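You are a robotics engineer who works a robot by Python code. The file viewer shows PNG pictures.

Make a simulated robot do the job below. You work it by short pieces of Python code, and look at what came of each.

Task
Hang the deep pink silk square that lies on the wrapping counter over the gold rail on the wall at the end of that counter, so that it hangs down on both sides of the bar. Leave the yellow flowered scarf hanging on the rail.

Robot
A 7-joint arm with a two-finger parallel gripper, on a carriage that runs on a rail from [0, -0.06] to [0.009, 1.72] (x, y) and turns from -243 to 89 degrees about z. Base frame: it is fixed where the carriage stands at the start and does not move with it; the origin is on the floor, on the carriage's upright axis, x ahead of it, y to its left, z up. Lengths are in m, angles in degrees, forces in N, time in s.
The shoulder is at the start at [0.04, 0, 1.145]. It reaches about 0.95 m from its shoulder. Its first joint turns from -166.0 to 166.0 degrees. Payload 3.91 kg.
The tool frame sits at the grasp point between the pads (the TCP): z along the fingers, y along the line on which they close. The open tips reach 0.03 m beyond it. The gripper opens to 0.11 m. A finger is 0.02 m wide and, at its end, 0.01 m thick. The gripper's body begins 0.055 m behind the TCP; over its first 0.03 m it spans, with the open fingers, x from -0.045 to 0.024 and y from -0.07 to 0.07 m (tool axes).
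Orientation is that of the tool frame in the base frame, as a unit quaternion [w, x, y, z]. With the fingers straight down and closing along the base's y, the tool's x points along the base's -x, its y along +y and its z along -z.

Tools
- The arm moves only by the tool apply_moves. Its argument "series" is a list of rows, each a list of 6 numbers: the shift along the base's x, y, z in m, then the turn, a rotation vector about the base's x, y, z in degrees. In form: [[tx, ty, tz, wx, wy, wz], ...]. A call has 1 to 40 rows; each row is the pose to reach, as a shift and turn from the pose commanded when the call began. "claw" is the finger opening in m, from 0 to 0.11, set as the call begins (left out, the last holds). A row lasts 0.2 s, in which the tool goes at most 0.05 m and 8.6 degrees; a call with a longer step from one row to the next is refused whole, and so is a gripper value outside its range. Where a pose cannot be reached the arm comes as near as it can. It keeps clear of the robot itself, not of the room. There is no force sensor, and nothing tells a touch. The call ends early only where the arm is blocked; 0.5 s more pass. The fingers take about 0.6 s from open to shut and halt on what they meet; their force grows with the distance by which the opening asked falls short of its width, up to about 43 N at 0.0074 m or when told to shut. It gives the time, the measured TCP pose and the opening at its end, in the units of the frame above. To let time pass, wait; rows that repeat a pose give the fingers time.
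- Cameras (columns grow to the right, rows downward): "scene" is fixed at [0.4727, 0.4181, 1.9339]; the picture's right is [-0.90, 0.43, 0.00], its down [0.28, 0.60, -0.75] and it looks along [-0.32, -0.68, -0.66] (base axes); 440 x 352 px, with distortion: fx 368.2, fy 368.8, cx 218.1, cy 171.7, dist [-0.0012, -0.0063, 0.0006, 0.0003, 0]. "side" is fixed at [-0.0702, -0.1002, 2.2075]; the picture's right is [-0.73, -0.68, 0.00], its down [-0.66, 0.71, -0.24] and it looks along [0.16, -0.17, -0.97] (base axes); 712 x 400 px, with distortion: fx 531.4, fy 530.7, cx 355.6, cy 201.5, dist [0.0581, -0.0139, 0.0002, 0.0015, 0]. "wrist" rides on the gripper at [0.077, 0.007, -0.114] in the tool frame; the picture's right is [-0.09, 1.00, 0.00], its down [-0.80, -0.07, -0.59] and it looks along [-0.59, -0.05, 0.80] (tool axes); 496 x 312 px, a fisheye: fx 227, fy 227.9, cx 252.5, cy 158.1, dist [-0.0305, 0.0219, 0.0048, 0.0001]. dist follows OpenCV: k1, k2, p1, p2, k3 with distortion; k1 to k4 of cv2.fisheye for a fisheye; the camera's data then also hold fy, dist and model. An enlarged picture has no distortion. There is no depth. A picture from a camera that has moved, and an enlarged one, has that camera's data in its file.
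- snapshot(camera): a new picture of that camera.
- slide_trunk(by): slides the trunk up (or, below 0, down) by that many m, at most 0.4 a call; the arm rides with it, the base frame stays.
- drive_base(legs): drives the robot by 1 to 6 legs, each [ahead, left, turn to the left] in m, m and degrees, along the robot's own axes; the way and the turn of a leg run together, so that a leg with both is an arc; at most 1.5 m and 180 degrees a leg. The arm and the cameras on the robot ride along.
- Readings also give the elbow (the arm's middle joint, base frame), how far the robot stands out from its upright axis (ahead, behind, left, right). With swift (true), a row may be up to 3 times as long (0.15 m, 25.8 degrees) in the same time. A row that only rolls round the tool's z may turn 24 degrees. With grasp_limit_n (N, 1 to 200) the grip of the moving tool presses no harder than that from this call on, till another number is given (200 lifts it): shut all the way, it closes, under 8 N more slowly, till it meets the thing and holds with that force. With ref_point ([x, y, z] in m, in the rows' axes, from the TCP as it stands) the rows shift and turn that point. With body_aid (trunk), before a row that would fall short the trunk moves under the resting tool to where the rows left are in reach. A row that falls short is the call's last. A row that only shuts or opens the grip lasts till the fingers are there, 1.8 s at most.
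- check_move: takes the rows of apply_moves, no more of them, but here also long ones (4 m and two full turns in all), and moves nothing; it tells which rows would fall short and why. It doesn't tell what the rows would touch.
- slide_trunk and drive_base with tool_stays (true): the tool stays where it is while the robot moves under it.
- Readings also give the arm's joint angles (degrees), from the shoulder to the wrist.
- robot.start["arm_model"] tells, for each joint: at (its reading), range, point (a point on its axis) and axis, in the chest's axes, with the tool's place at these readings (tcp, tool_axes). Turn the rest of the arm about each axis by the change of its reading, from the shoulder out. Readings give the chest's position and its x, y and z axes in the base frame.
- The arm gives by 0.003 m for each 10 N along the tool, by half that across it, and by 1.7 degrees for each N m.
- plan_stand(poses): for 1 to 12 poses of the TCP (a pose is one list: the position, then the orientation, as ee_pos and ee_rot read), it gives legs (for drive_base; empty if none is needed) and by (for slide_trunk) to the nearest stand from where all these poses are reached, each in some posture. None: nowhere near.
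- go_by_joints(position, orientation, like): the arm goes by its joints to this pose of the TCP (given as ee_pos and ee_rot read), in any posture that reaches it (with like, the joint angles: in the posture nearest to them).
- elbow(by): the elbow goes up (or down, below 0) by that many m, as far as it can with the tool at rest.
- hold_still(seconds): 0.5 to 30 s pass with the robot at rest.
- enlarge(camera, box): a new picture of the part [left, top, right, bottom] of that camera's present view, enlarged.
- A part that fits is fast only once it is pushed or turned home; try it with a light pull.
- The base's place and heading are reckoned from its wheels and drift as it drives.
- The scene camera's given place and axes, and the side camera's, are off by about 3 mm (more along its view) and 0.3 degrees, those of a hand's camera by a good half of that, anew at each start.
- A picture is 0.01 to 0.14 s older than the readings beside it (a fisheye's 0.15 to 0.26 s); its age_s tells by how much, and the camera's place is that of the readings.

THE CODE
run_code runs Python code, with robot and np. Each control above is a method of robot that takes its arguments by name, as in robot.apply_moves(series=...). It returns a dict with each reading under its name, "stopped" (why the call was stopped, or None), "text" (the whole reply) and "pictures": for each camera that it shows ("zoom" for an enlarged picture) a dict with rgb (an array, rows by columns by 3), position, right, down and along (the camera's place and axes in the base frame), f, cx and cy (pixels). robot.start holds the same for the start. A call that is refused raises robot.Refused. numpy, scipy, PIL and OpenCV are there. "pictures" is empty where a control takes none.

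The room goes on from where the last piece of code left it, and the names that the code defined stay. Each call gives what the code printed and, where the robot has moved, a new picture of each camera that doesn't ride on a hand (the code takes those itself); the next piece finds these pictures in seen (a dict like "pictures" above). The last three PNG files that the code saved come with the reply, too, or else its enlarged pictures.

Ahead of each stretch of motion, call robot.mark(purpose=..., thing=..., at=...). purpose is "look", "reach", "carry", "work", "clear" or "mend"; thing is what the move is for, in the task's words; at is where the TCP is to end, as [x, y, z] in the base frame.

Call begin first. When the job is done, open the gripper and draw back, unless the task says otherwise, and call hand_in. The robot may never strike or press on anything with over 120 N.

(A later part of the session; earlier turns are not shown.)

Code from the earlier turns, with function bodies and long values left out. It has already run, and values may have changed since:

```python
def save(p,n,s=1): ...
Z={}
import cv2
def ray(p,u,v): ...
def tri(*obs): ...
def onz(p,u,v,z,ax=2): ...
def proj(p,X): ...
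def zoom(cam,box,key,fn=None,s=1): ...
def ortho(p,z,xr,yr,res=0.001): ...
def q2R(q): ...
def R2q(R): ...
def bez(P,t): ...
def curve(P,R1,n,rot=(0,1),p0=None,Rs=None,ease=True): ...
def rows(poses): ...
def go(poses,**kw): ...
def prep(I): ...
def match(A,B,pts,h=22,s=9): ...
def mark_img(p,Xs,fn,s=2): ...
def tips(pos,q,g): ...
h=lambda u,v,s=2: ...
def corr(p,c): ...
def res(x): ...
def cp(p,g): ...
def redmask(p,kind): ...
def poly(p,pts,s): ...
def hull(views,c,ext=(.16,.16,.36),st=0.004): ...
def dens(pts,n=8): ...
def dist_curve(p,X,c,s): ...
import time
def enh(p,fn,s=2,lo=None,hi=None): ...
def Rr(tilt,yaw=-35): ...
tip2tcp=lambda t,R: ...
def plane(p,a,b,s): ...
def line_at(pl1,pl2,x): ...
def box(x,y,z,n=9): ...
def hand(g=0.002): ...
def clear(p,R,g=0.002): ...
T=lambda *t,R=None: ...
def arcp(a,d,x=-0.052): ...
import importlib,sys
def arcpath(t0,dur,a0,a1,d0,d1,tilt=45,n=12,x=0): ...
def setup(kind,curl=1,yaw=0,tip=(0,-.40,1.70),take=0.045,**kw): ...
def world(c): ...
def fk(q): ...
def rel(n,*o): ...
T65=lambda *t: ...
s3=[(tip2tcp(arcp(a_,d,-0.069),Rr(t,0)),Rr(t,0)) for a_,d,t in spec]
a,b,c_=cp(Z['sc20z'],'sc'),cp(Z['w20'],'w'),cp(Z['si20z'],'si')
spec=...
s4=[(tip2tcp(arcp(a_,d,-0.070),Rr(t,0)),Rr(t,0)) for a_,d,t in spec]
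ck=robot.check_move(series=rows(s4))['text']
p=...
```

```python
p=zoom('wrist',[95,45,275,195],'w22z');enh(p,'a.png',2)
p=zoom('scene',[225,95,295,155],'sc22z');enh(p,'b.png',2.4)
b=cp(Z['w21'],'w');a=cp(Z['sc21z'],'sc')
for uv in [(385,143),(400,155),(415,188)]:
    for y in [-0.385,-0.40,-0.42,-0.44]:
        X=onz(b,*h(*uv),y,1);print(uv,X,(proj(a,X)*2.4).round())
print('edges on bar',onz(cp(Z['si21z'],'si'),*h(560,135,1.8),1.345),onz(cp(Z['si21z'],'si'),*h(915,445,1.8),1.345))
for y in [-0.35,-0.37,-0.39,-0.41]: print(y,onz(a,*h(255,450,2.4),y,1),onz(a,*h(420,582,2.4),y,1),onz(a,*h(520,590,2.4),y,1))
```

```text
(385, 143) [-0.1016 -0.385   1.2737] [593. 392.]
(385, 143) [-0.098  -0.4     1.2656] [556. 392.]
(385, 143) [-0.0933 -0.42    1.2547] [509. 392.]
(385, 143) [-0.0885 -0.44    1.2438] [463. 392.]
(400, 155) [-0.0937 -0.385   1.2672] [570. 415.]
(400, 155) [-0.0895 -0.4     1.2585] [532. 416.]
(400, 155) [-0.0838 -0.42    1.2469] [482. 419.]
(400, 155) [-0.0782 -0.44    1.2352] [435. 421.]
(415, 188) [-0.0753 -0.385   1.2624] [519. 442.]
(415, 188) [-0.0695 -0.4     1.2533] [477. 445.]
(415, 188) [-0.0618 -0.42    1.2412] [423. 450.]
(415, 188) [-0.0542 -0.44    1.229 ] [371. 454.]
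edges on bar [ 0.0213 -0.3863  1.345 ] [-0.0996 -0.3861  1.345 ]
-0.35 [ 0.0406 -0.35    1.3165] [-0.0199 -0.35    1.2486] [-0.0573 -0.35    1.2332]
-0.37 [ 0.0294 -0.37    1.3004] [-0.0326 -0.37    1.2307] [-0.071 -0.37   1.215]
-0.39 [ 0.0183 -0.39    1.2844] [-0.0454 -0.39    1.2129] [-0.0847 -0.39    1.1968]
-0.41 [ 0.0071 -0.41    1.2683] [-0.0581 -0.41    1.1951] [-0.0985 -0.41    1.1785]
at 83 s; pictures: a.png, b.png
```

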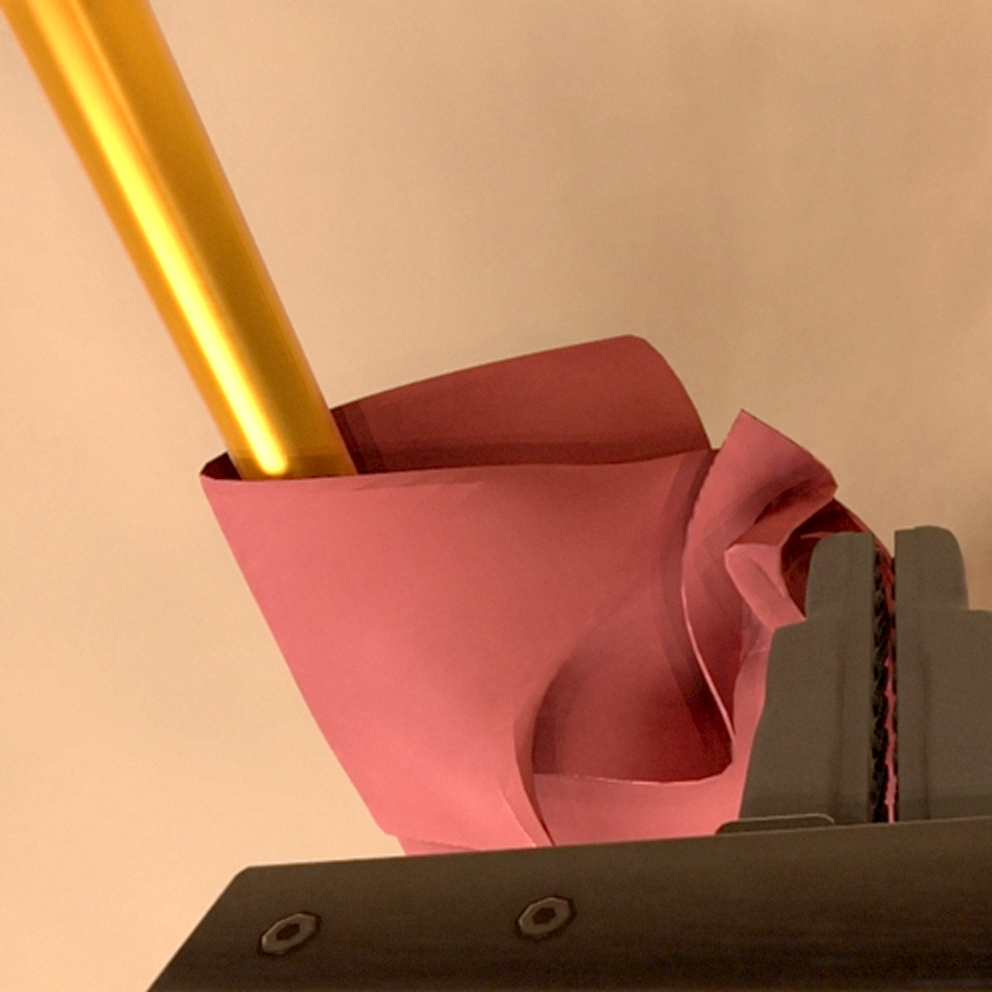

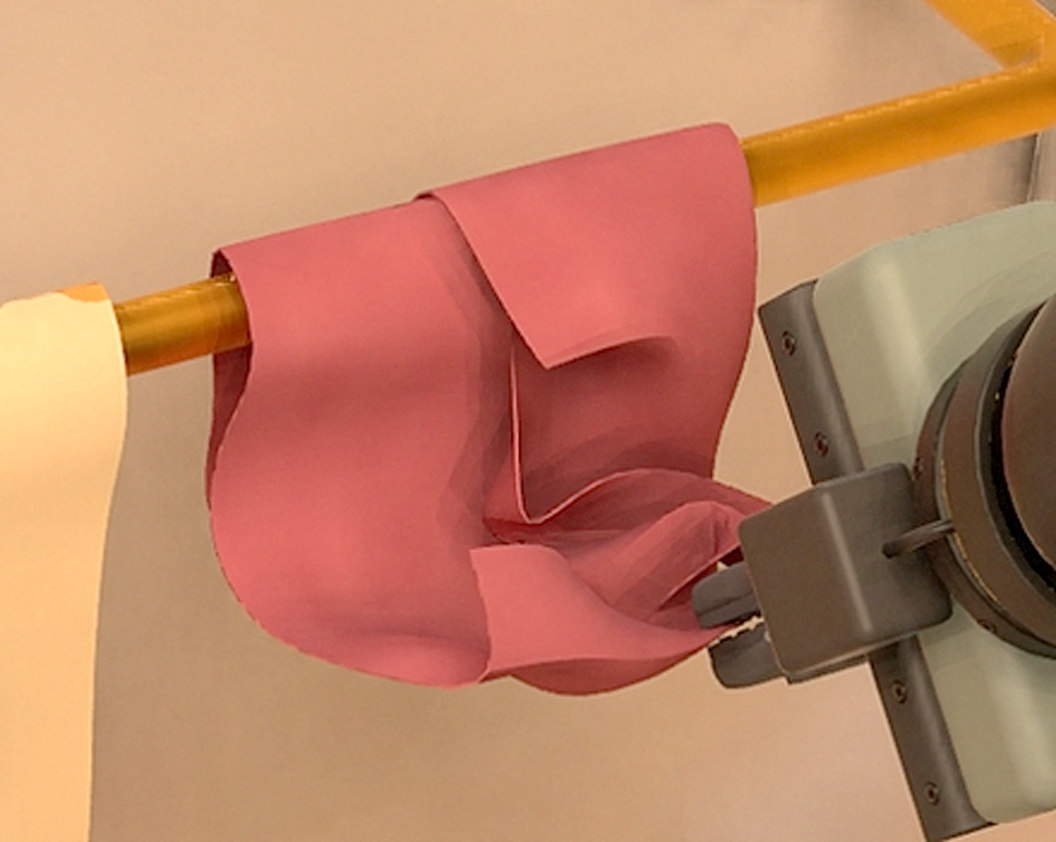

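```python
spec=[(127,.098,45),(118,.106,45),(107,.115,46),(95,.122,48),(83,.126,51),(71,.126,54),(61,.122,57),(53,.117,59),(48,.113,60),(46,.111,60)]
s5=[(tip2tcp(arcp(a_,d,-0.070),Rr(t,0)),Rr(t,0)) for a_,d,t in spec]
ck=robot.check_move(series=rows(s5))['text'];print(ck)
if ck.startswith('every'):
    robot.mark(purpose='mend',thing='deep pink silk square',at=list(map(float,s5[-1][0])))
    r=go(s5)
    p=robot.snapshot(camera='wrist')['pictures']['wrist'];Z['w23']=p;mark_img(p,[],'a.png',2)
    p=zoom('scene',[215,70,315,160],'sc23z');enh(p,'b.png',2.4)
    p=zoom('side',[385,145,505,255],'si23z');enh(p,'c.png',1.8)
```

```text
every row is in reach
t: 85.4
ee_pos: [-0.0686, -0.2762, 1.4298]
ee_rot: [-0.001, -0.001, 0.868, -0.497]
finger_gap: 0.0017
joint angles: [104.6, -41.2, -13.0, 123.8, 23.5, 44.2, -127.9]
elbow: [0.0856, 0.2185, 1.4541]
joints allow a turn about the tool's z of: [330.0, -40.0]
trunk travel left (down, up): [-0.59, 0.0]
robot x, y, heading: [-0.0022, -0.0002, -0.1]
stands out: [0.209, 0.209, 1.931, 0.308]
chest position: [-0.0001, -0.0001, 1.1461]
chest axes: [[1.0, 0.0, 0.0], [0.0, 1.0, 0.0], [0.0, 0.0, 1.0]]
stopped None err [ 0.0014 -0.      0.0007] [0.41 0.16 0.04]
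at 86 s; pictures: scene, side, a.png, b.png, c.png
```

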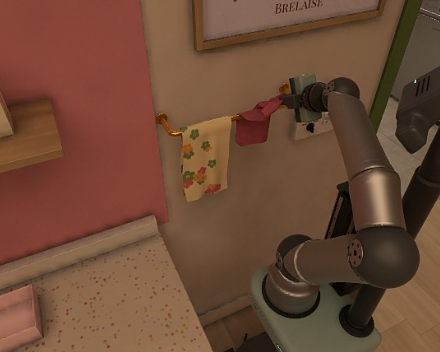

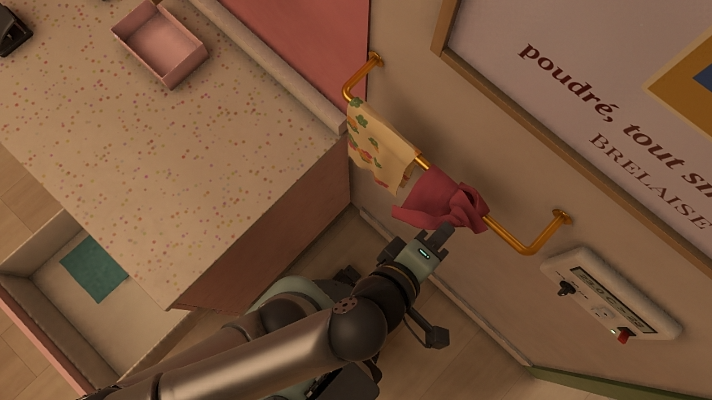

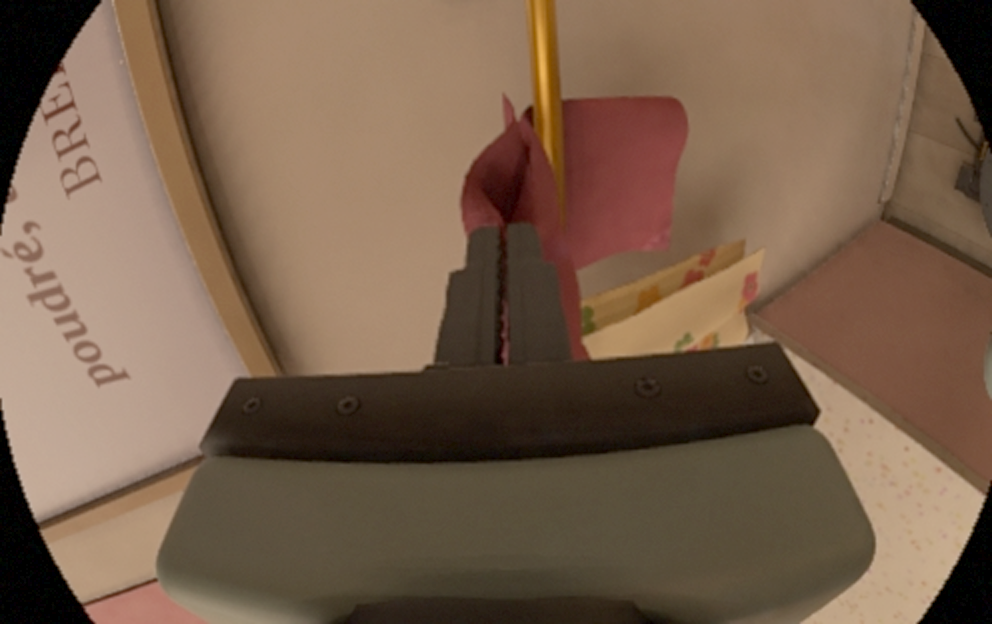

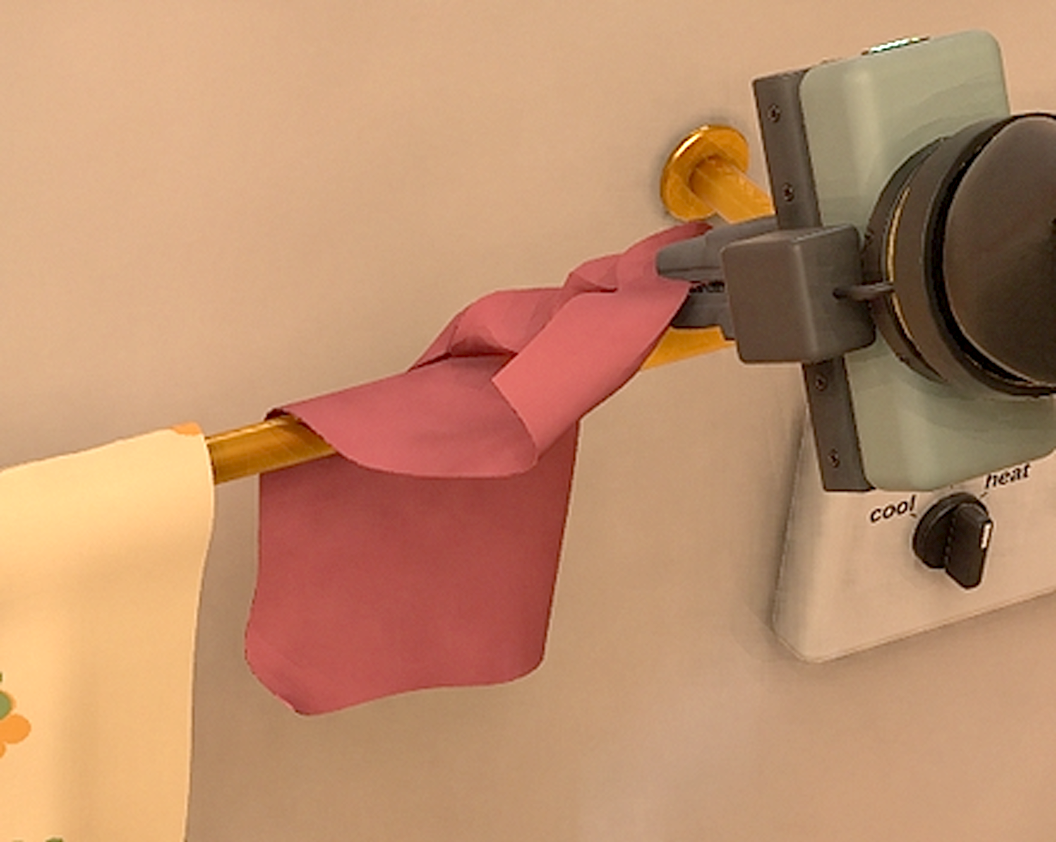

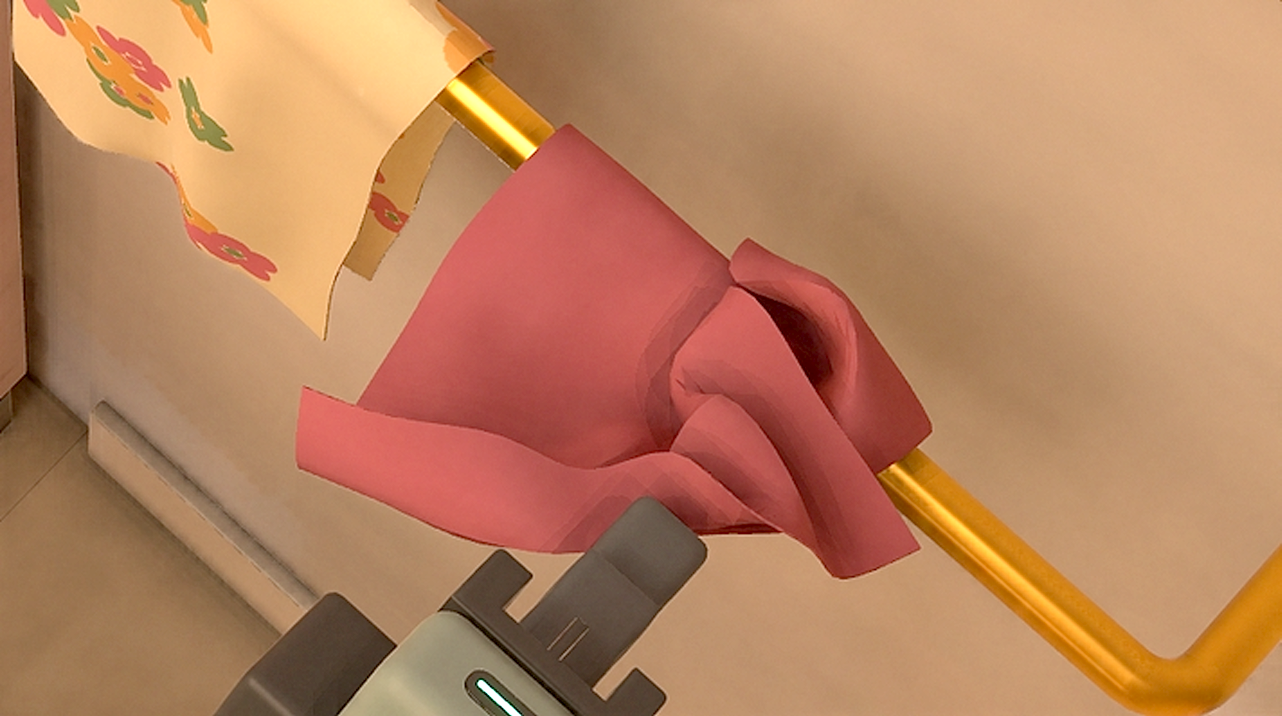

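```python
a,b,c_=cp(Z['sc23z'],'sc'),cp(Z['w23'],'w'),cp(Z['si23z'],'si')
print('B',tri((a,*h(305,714,2.4)),(b,*h(668,249))))
cs_=dens([(305,714),(360,700),(420,689),(490,685),(530,676),(543,660)],40)
for uv in [(671,215),(676,175),(686,140),(686,115),(678,99)]:
    zs=np.arange(1.15,1.30,0.001);d=[dist_curve(a,onz(b,*h(*uv),z),cs_,2.4)[0] for z in zs];i=np.argmin(d)
    print(uv,onz(b,*h(*uv),zs[i]),round(d[i],1))
print('A',tri((a,*h(493,381,2.4)),(c_,*h(303,387,1.8))))
print('C',tri((b,*h(505,94)),(c_,*h(920,548,1.8))))
p=zoom('wrist',[205,30,365,170],'w23z');enh(p,'a.png',2)
```

```text
B (array([ 0.0161, -0.3684,  1.2401]), [0.0022, 0.0022])
(671, 215) [ 6.000e-04 -3.877e-01  1.220e+00] 0.6
(676, 175) [-0.0322 -0.3882  1.217 ] 0.4
(686, 140) [-0.0614 -0.3822  1.215 ] 0.4
(686, 115) [-0.078  -0.3911  1.205 ] 0.2
(678, 99) [-0.0848 -0.4164  1.184 ] 0.1
A (array([ 0.016 , -0.2735,  1.4197]), [0.0006, 0.0006])
C (array([-0.1148, -0.3555,  1.3794]), [0.001, 0.001])
at 86 s; pictures: a.png
```

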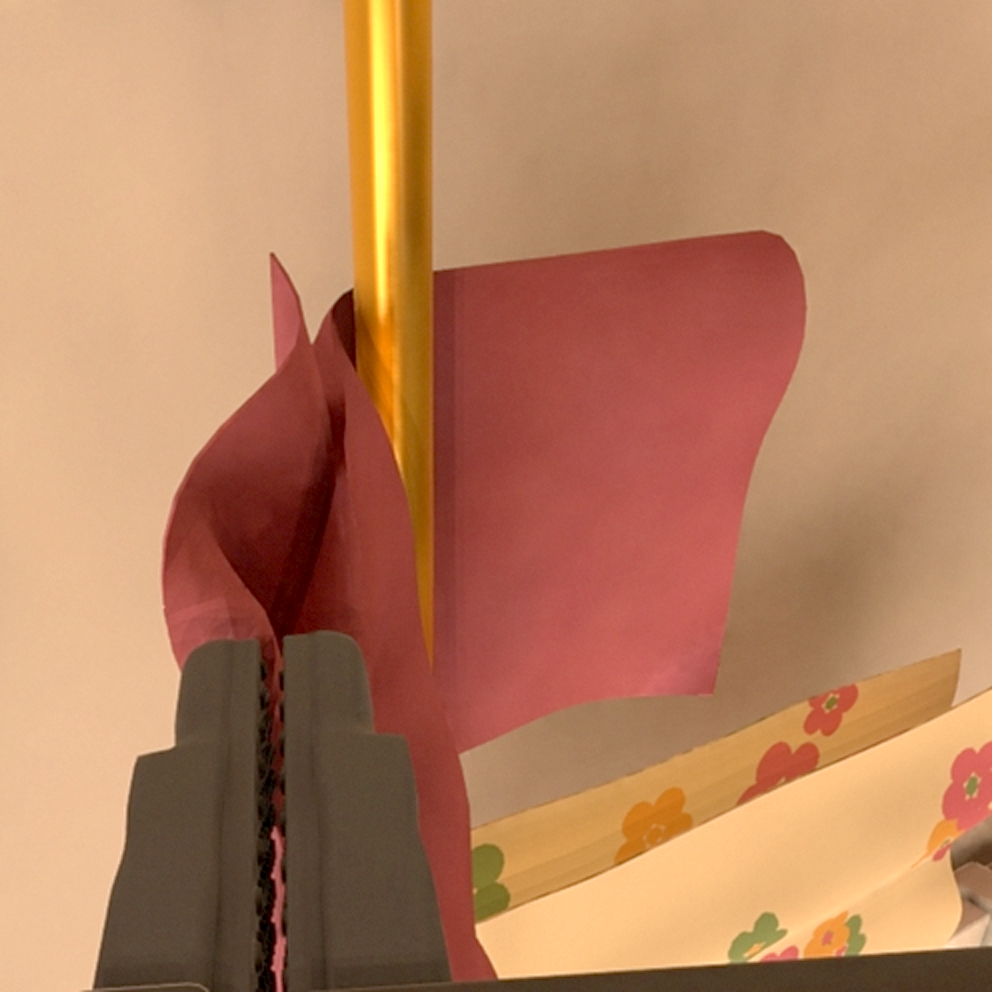

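```python
spec=[(49,.114,60),(55,.119,60),(63,.122,59),(72,.123,57),(81,.123,55),(90,.123,53),(99,.122,51),(108,.121,49),(117,.120,47),(126,.118,46),(134,.117,45),(141,.116,44),(147,.115,43),(151,.114,42),(153,.114,42)]
s6=[(tip2tcp(arcp(a_,d,-0.070),Rr(t,0)),Rr(t,0)) for a_,d,t in spec]
print([float(clear(p,R)['bar']) for p,R in s6]);ck=robot.check_move(series=rows(s6))['text'];print(ck)
if ck.startswith('every'):
    robot.mark(purpose='carry',thing='deep pink silk square',at=list(map(float,s6[-1][0])))
    r=go(s6)
    p=robot.snapshot(camera='wrist')['pictures']['wrist'];Z['w24']=p;mark_img(p,[],'a.png',2)
    p=zoom('scene',[215,85,315,170],'sc24z');enh(p,'b.png',2.4)
    p=zoom('side',[385,145,505,255],'si24z');enh(p,'c.png',1.8)
```

```text
[0.104, 0.11, 0.114, 0.113, 0.111, 0.109, 0.107, 0.105, 0.103, 0.101, 0.092, 0.078, 0.064, 0.055, 0.051]
every row is in reach
t: 88.9
ee_pos: [-0.0693, -0.311, 1.2581]
ee_rot: [0.0, 0.001, 0.934, -0.357]
finger_gap: 0.0017
joint angles: [104.3, -29.2, -11.7, 138.2, 21.1, 33.8, -130.1]
elbow: [0.0717, 0.1498, 1.4948]
joints allow a turn about the tool's z of: [330.0, -50.0]
trunk travel left (down, up): [-0.59, 0.0]
robot x, y, heading: [-0.0022, -0.0002, -0.1]
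stands out: [0.209, 0.209, 1.931, 0.339]
chest position: [-0.0001, -0.0001, 1.146]
chest axes: [[1.0, 0.0, 0.0001], [0.0, 1.0, 0.0001], [-0.0001, -0.0001, 1.0]]
stopped None err [ 0.0007 -0.0008  0.0004] [ 0.16 -0.04 -0.11]
at 91 s; pictures: scene, side, a.png, b.png, c.png
```

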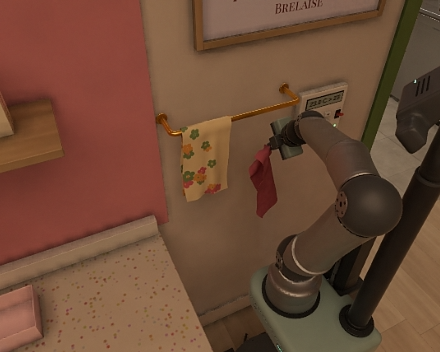

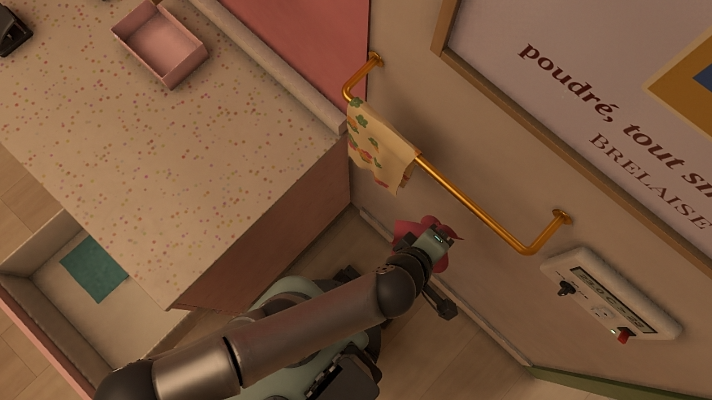

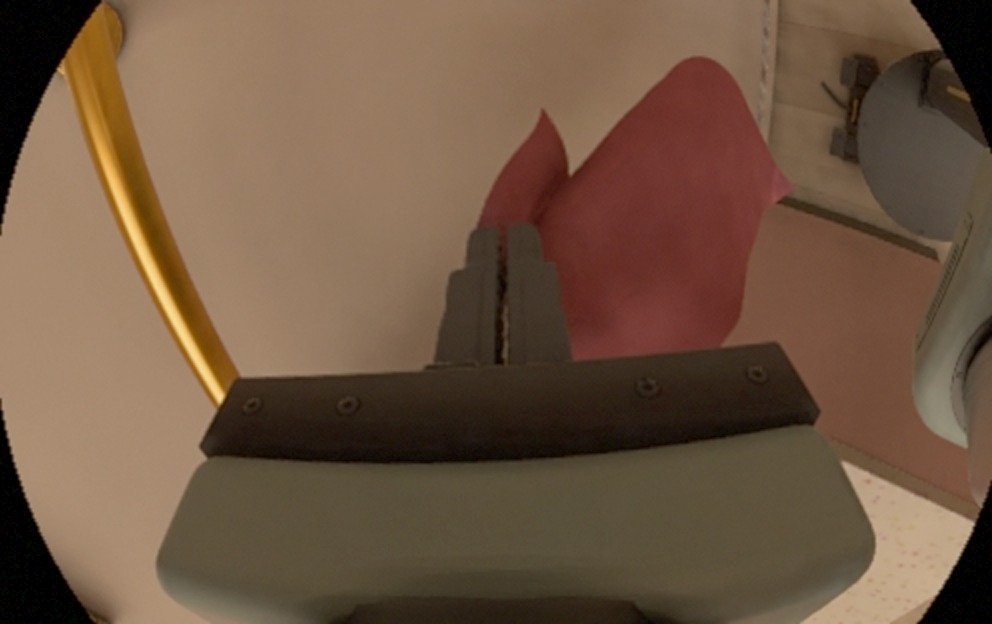

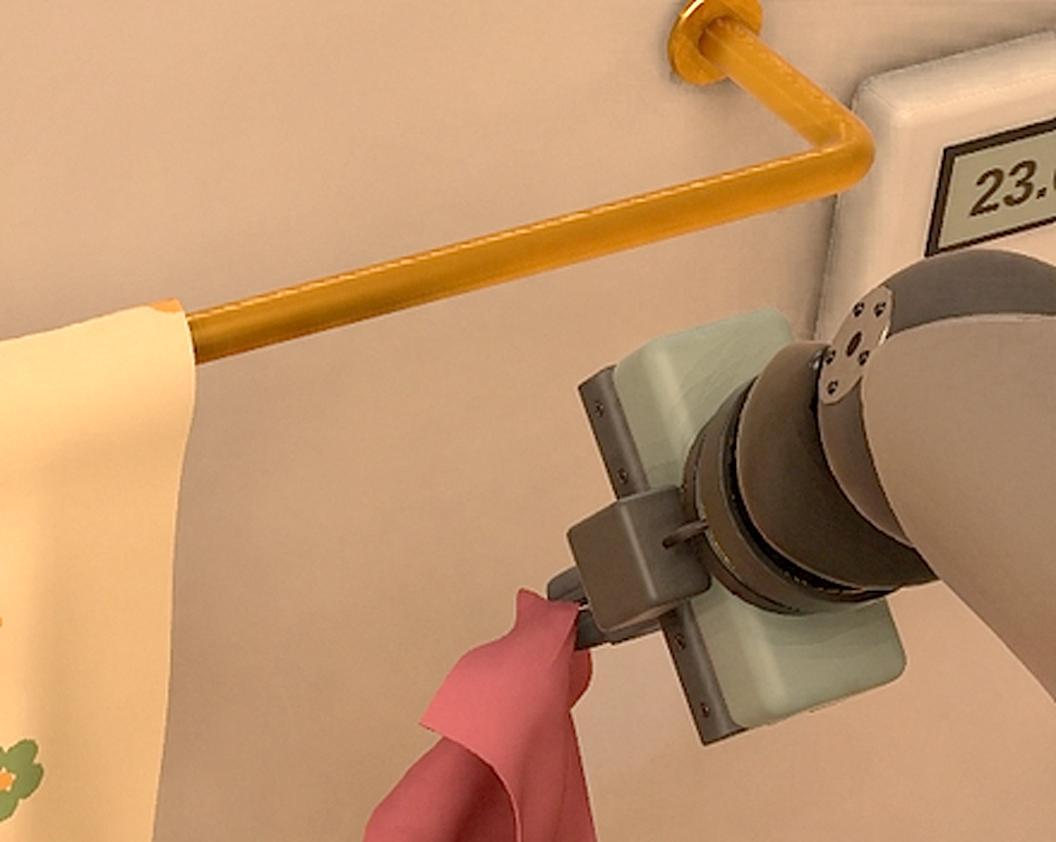

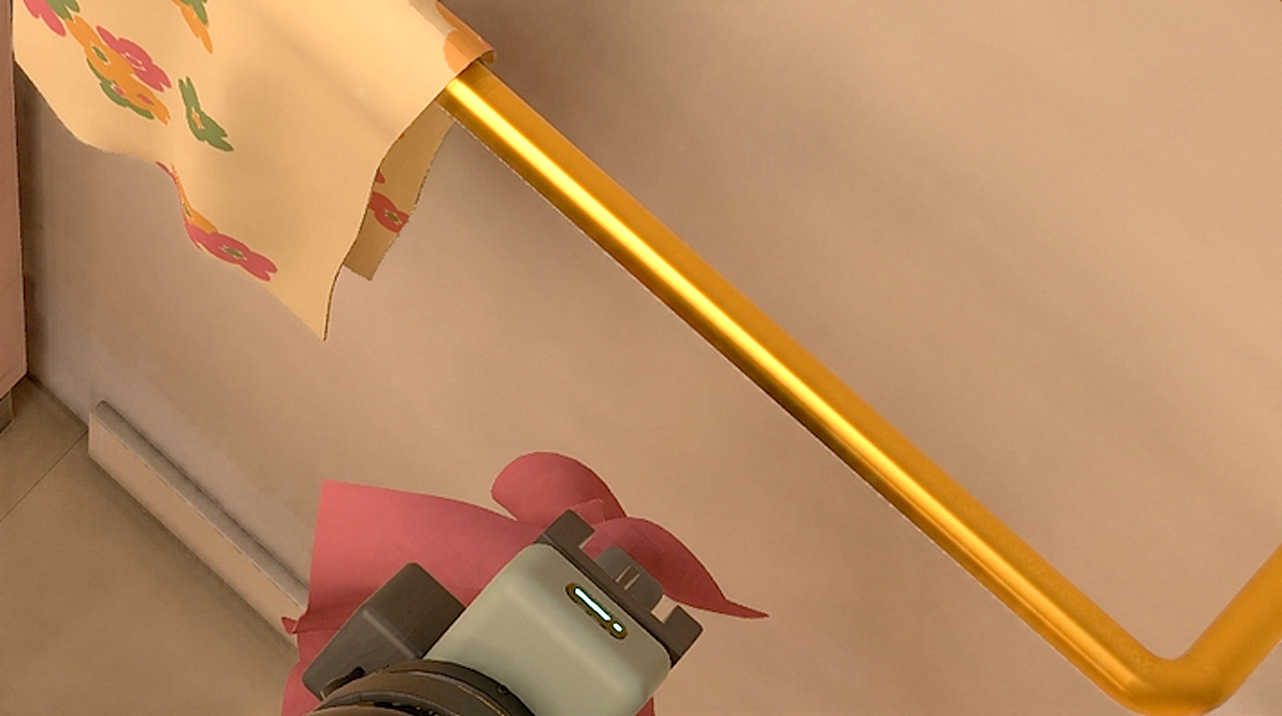

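```python
p=robot.snapshot(camera='wrist')['pictures']['wrist'];Z['w25']=p;mark_img(p,[],'a.png',2)
p=zoom('scene',[220,130,320,225],'sc25z');enh(p,'b.png',2.4)
p=zoom('side',[370,195,480,295],'si25z');enh(p,'c.png',1.8)
```

```text
at 91 s; pictures: a.png, b.png, c.png
```

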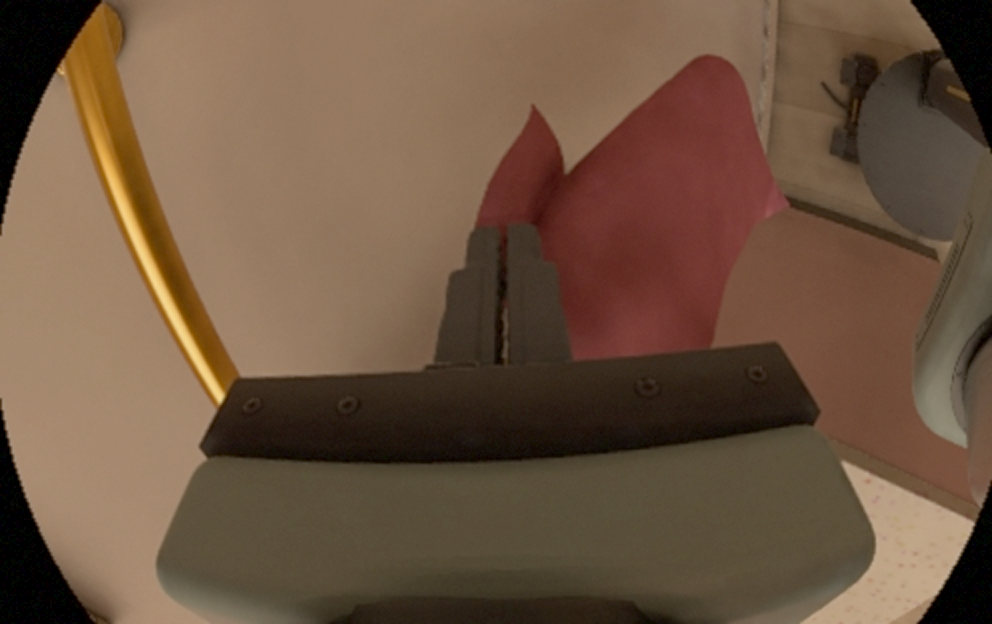

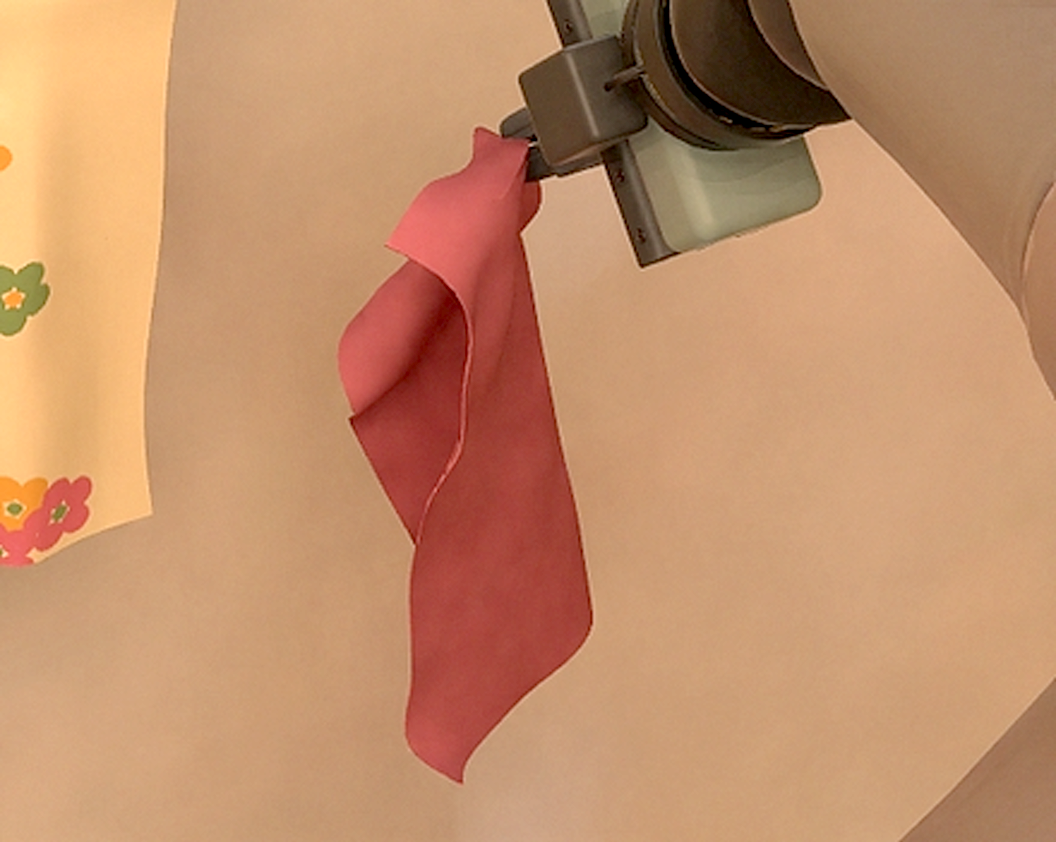

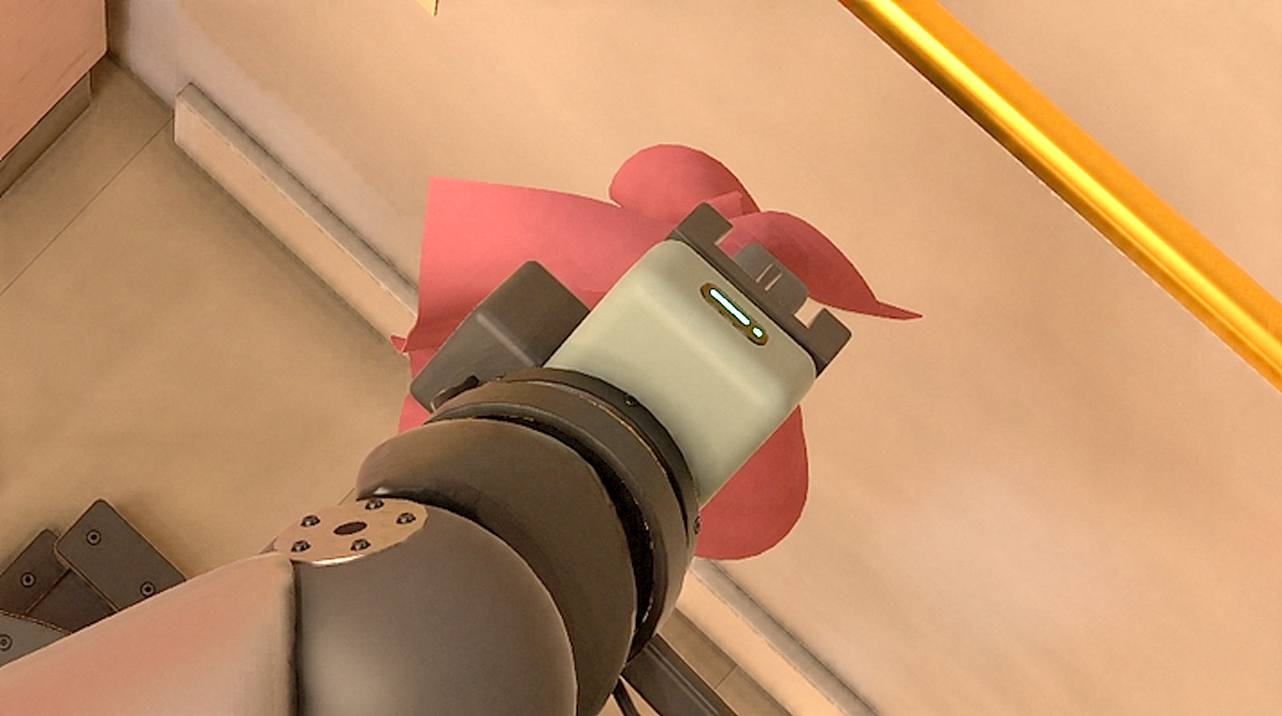

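```python
src2=r'''
import os
os.environ['OMP_NUM_THREADS']='1';os.environ['OPENBLAS_NUM_THREADS']='1'
import numpy as np
from scipy.linalg import cho_factor,cho_solve
from scipy.spatial import cKDTree
from scipy.spatial.transform import Rotation as Rot
from cs import Cloth
def dot(a,b):return np.einsum('ij,ij->i',a,b)
class C2(Cloth):
    def __init__(s,comp=2.0,mus=.3,mup=.4,damp=3.,**kw):
        kw.setdefault('ks',1e6);super().__init__(**kw);s.kcomp=9.81*comp*0.5;s.mus=mus;s.mup=mup;s.damp=damp;s.h=.0025;s.kc=300.;s.lamprev=None
    def selfc(s,x,marg):
        T,E=s.T,s.E;ce=x[T].mean(1);P=cKDTree(x).sparse_distance_matrix(cKDTree(ce),.022+marg,output_type='ndarray');i,t=P['i'],P['j']
        k=(T[t]!=i[:,None]).all(1);i,t=i[k],t[k];a,b,c=[x[T[t,j]] for j in range(3)];e1,e2,p=b-a,c-a,x[i]-a
        d11,d12,d22,p1,p2=dot(e1,e1),dot(e1,e2),dot(e2,e2),dot(p,e1),dot(p,e2);D=d11*d22-d12**2+1e-16;u=(d22*p1-d12*p2)/D;v=(d11*p2-d12*p1)/D
        k=(u>-.05)&(v>-.05)&(u+v<1.05);I1=np.c_[i,T[t]][k];W1=np.c_[np.ones(len(u)),u+v-1,-u,-v][k]
        Q=cKDTree(x[E].mean(1)).query_pairs(.028+marg,output_type='ndarray');A,B=E[Q[:,0]],E[Q[:,1]]
        k=(A[:,:,None]!=B[:,None,:]).all((1,2));A,B=A[k],B[k];e1=x[A[:,1]]-x[A[:,0]];e2=x[B[:,1]]-x[B[:,0]];r=x[A[:,0]]-x[B[:,0]]
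        a,b,e,c,f=dot(e1,e1),dot(e1,e2),dot(e2,e2),dot(e1,r),dot(e2,r);D=a*e-b*b+1e-14;u=(b*f-c*e)/D;v=(a*f-b*c)/D
        k=(u>0)&(u<1)&(v>0)&(v<1);I=np.vstack([I1,np.c_[A,B][k]]);W=np.vstack([W1,np.c_[1-u,u,v-1,-v][k]])
        d=np.einsum('ek,ekj->ej',W,x[I]);l=np.linalg.norm(d,axis=1);k=(l<s.h+marg)&(l>1e-6)
        return I[k],W[k],d[k]/l[k,None],np.full(k.sum(),s.h),np.full(k.sum(),s.mus)
    def allc(s,x,marg):
        o=[s.selfc(x,marg)]
        for nrm,off in s.planes:
            k=np.where(x@nrm-off<marg+.01)[0];o.append((np.c_[k,k,k,k],np.tile([1.,0,0,0],(len(k),1)),np.tile(nrm,(len(k),1)),np.full(len(k),off),np.full(len(k),s.mup)))
        if s.bar is not None:
            c,rad=s.bar;a=x[s.E[:,0],1:]-c;e=x[s.E[:,1],1:]-c-a;t=np.clip(-dot(a,e)/(dot(e,e)+1e-7),0,1);q=a+t[:,None]*e;d=np.linalg.norm(q,axis=1)
            k=np.where(d<rad+marg+.006)[0];N=np.c_[np.zeros(len(k)),q[k]/d[k,None]];o.append((np.c_[s.E[k],s.E[k]],np.c_[1-t[k],t[k],0*k,0*k],N,N[:,1:]@c+rad,np.full(len(k),s.mu)))
        return [np.concatenate(z) for z in zip(*o)]
    def step(s,dt,pin=None,tgt=None,it=7):
        xo=s.x;y=xo+dt*s.v/(1+s.damp*dt)+dt*dt*np.array([0,0,-9.81]);n=s.n
        marg=min(.012,.002+1.5*dt*np.abs(s.v-s.v.mean(0)).max());I,W,N,O,MU=s.allc(xo,marg)
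        cv=lambda x:np.einsum('ek,ekj->ej',W,x[I])
        c0=cv(xo);lam=s.kc*np.clip(O-dot(c0,N),0,.0006)*MU;eps=1.5e-3*dt;kf=lam>0
        def ev(x,hess):
            En=.5*(s.m[:,None]*(x-y)**2).sum()/dt**2;d=x[s.E[:,0]]-x[s.E[:,1]];l=np.linalg.norm(d,axis=1);ke=np.where(l>s.l0-2e-5,s.ks,s.kcomp);dl=l-s.l0
            dl0=np.where(l>s.l0-2e-5,dl+2e-5,dl+2e-5);En+=.5*(ke*dl0**2).sum()
            th,G=s.ang(x);En+=.5*(s.kb*th**2).sum()
            c=cv(x);D=np.minimum(dot(c,N)-O,0);En+=.5*s.kc*(D*D).sum()
            u=c-c0;u-=N*dot(u,N)[:,None];un=np.sqrt(dot(u,u)+eps**2);En+=(lam*un).sum()
            if pin is not None:En+=.5*s.ks*((x[pin]-tgt)**2).sum()
            if not hess:return En
            g=(s.m[:,None]*(x-y)/dt**2).ravel();ii=[np.arange(3*n)*(3*n+1)];vv=[np.repeat(s.m,3)/dt**2]
            def add(idx,gr,Hs):
                nonlocal g
                if len(idx)==0:return
                k=(idx[:,:,None]*3+np.arange(3)).reshape(len(idx),-1);g+=np.bincount(k.ravel(),gr.ravel(),3*n);ii.append((k[:,:,None]*3*n+k[:,None,:]).ravel());vv.append(Hs.ravel())
            def pair(idx,w,f,K):add(idx,w[:,:,None]*f[:,None,:],(w[:,:,None]*w[:,None,:])[:,:,None,:,None]*K[:,None,:,None,:])
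            t=d/l[:,None];tt=t[:,:,None]*t[:,None,:]
            kh=np.where(dl>-1e-4,s.ks,s.kcomp)
            pair(s.E,np.tile([1.,-1],(len(l),1)),(ke*dl0)[:,None]*t,kh[:,None,None]*tt+(ke*np.clip(dl0/l,0,1))[:,None,None]*(np.eye(3)-tt))
            add(s.H,(s.kb*th)[:,None]*G,s.kb[:,None,None]*G[:,:,None]*G[:,None,:])
            k=(D<0)|kf;NN=N[k,:,None]*N[k,None,:];f=(lam/un)[k]
            pair(I[k],W[k],s.kc*D[k,None]*N[k]+f[:,None]*u[k],s.kc*(D[k]<0)[:,None,None]*NN+f[:,None,None]*(np.eye(3)-NN))
            if pin is not None:add(pin[:,None],s.ks*(x[pin]-tgt),np.tile(s.ks*np.eye(3),(len(pin),1,1)))
            return En,g,np.bincount(np.concatenate(ii),np.concatenate(vv),9*n*n).reshape(3*n,3*n)
        x=xo+dt*s.v
        for k in range(it):
            E0,g,H=ev(x,True);p=-cho_solve(cho_factor(H,check_finite=False,overwrite_a=True),g,check_finite=False).reshape(-1,3);a=1.
            while a>.03 and ev(x+a*p,False)>E0:a/=2
            x=x+a*p
            if abs(p).max()<1.5e-5:break
        s.th=s.ang(x)[0];s.v=(x-xo)/dt;s.x=x
def run(c,pin,loc,path,dt=.01,rel=0,shots=()):
    # path rows: t,x,y,z,tilt,yaw
    fr=[];ts=np.array([p[0] for p in path]);P=np.array([p[1:] for p in path])
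    for k in range(int((ts[-1]+rel)/dt)):
        t=(k+1)*dt;q=[np.interp(t,ts,P[:,i]) for i in range(5)]
        if t<=ts[-1]:c.step(dt,pin,(Rot.from_euler('z',q[4],degrees=True)*Rot.from_euler('x',-q[3],degrees=True)).apply(loc)+q[:3])
        else:c.step(dt)
        if any(abs(t-s)<dt/2 for s in shots):fr.append(c.x.copy())
    return fr+[c.x.copy()]
def draw(frames,T,c=(0,-.382,1.337),sc=420,W=170,Hh=190,top=False):
    import cv2
    views=[(1,2,0),(0,2,1)]+([(0,1,2)] if top else [])
    im=np.full((Hh*len(views),W*len(frames),3),255,'u1')
    for f,x in enumerate(frames):
        cc=c if c is not None else (x.max(0)+x.min(0))/2
        for row,(a,b,dp) in enumerate(views):
            P=np.c_[W*f+W/2+(x[:,a]-cc[a])*sc*(1 if a else -1),Hh*row+Hh*.5-(x[:,b]-cc[b])*sc*(1 if b==2 else -1)]
            nn=np.cross(x[T[:,1]]-x[T[:,0]],x[T[:,2]]-x[T[:,0]]);nn/=np.linalg.norm(nn,axis=1)[:,None]+1e-12
            for k in np.argsort(x[T][:,:,dp].mean(1)):
                v=int(90+150*abs(nn[k,dp]));cv2.fillPoly(im,[P[T[k]].astype('i4')],(60,60,v) if nn[k,dp]>0 else (v,110,60))
            if c is not None:
                if a:cv2.circle(im,(int(W*f+W/2),int(Hh*.5)),3,(0,200,0),-1);cv2.line(im,(int(W*f+W/2-.088*sc),0),(int(W*f+W/2-.088*sc),Hh),(0,0,0))
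                elif b==2:cv2.line(im,(W*f,int(Hh*1.5)),(W*f+W,int(Hh*1.5)),(0,200,0))
    return im
BY,BZ=-.382,1.337
def arcp(a,d):a=np.radians(a);return (BY+d*np.sin(a),BZ+d*np.cos(a))
def rail(c):c.planes=[(np.array([0,1.,0]),-0.468)];c.bar=(np.array([BY,BZ]),0.009)
def pick(c,u0,v0,seed=0,g=.025,lift=.33):
    # flat on a table at z=0, v along +y; pinch squeezes three vertices along v, then lifts
    rs=np.random.RandomState(seed);u,v=c.uv.T;c.x=np.c_[-(u-u0),v-v0,.0005+.001*rs.rand(c.n)]
    c.planes=[(np.array([0,0,1.]),0.)];c.bar=None
    du=.2/(c.nu-1);pin=np.where((abs(u-u0)<du*.51)&(abs(v-v0)<g+1e-6))[0];l0=c.x[pin].copy();loc=l0*[1,.25,0]+[0,0,.001];loc[:,2]+=np.where(abs(l0[:,1])<.01,.008,0)
    for k in range(40):f=(k+1)/40;c.step(.01,pin,l0*(1-f)+loc*f)
    run(c,pin,loc,[(0,0,0,0,0,0),(1.5,0,.02,lift,0,0),(1.9,0,.02,lift,0,0)]);c.x-=[0,.02,lift];c.planes=[]
    return pin,loc
'''
open('cs2.py','w').write(src2)
job=r'''
import sys,pickle,time,cv2
from cs2 import *
name=sys.argv[1];ims=[]
for Lg,comp in eval(sys.argv[2]):
    t0=time.time();c=C2(Lg=Lg,comp=comp,mu=.2,alt=False)
    pin,loc=pick(c,.1,.025);f0=c.x.copy()+[0,-.42,1.5];c.x+=[0,-.40,1.66];rail(c)
    path=[(0,0,-.40,1.66,0,0),(1,0,-.42,1.64,65,0),(1.3,0,-.435,1.62,65,0),(2.8,0,-.42,1.405,65,0)]
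    sp=[(-8,.06,65),(20,.058,65),(45,.063,64),(66,.069,62),(80,.074,60),(80,.074,60),(94,.091,55),(109,.095,51),(124,.095,47),(131,.095,45),(131,.095,45),(131,.095,45)]
    path+=[(2.8+.35*(k+1),0,*arcp(a,d),t,0) for k,(a,d,t) in enumerate(sp)]
    fr=run(c,pin,loc,path,rel=1.5,shots=(2.8,4.9,7.0))
    print(Lg,comp,[round(float(c.m@(x[:,1]>BY)/c.m.sum()),2) for x in fr],round(c.x[:,2].max(),3),round(time.time()-t0),flush=True)
    ims.append(draw([f0]+fr,c.T));cv2.imwrite(name+'.jpg',np.vstack(ims))
'''
open('job1.py','w').write(job)
import subprocess
def bg(*a): return subprocess.Popen([sys.executable,*a],stdout=subprocess.PIPE,stderr=subprocess.STDOUT,text=True)
J=[bg('job1.py','j1a','[(.016,3),(.016,100)]'),bg('job1.py','j1b','[(.025,3),(.025,100)]')]
t0=time.time()
while time.time()-t0<100 and any(j.poll() is None for j in J): time.sleep(1)
for j in J:
    if j.poll() is not None: print(j.stdout.read())
    else: print('running')
```

```text
0.016 3 [0.02, 0.35, 0.54, 0.54] 1.352 18
0.016 100 [0.11, 0.47, 0.63, 0.59] 1.351 18

0.025 3 [0.04, 0.38, 0.54, 0.56] 1.35 15
0.025 100 [0.03, 0.4, 0.54, 0.59] 1.352 17
at 91 s; pictures: none, as the robot has not moved
```

```python
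cv2.imwrite('a.png',np.hstack([cv2.imread('j1a.jpg'),cv2.imread('j1b.jpg')]))
```

```text
at 91 s; pictures: a.png
```

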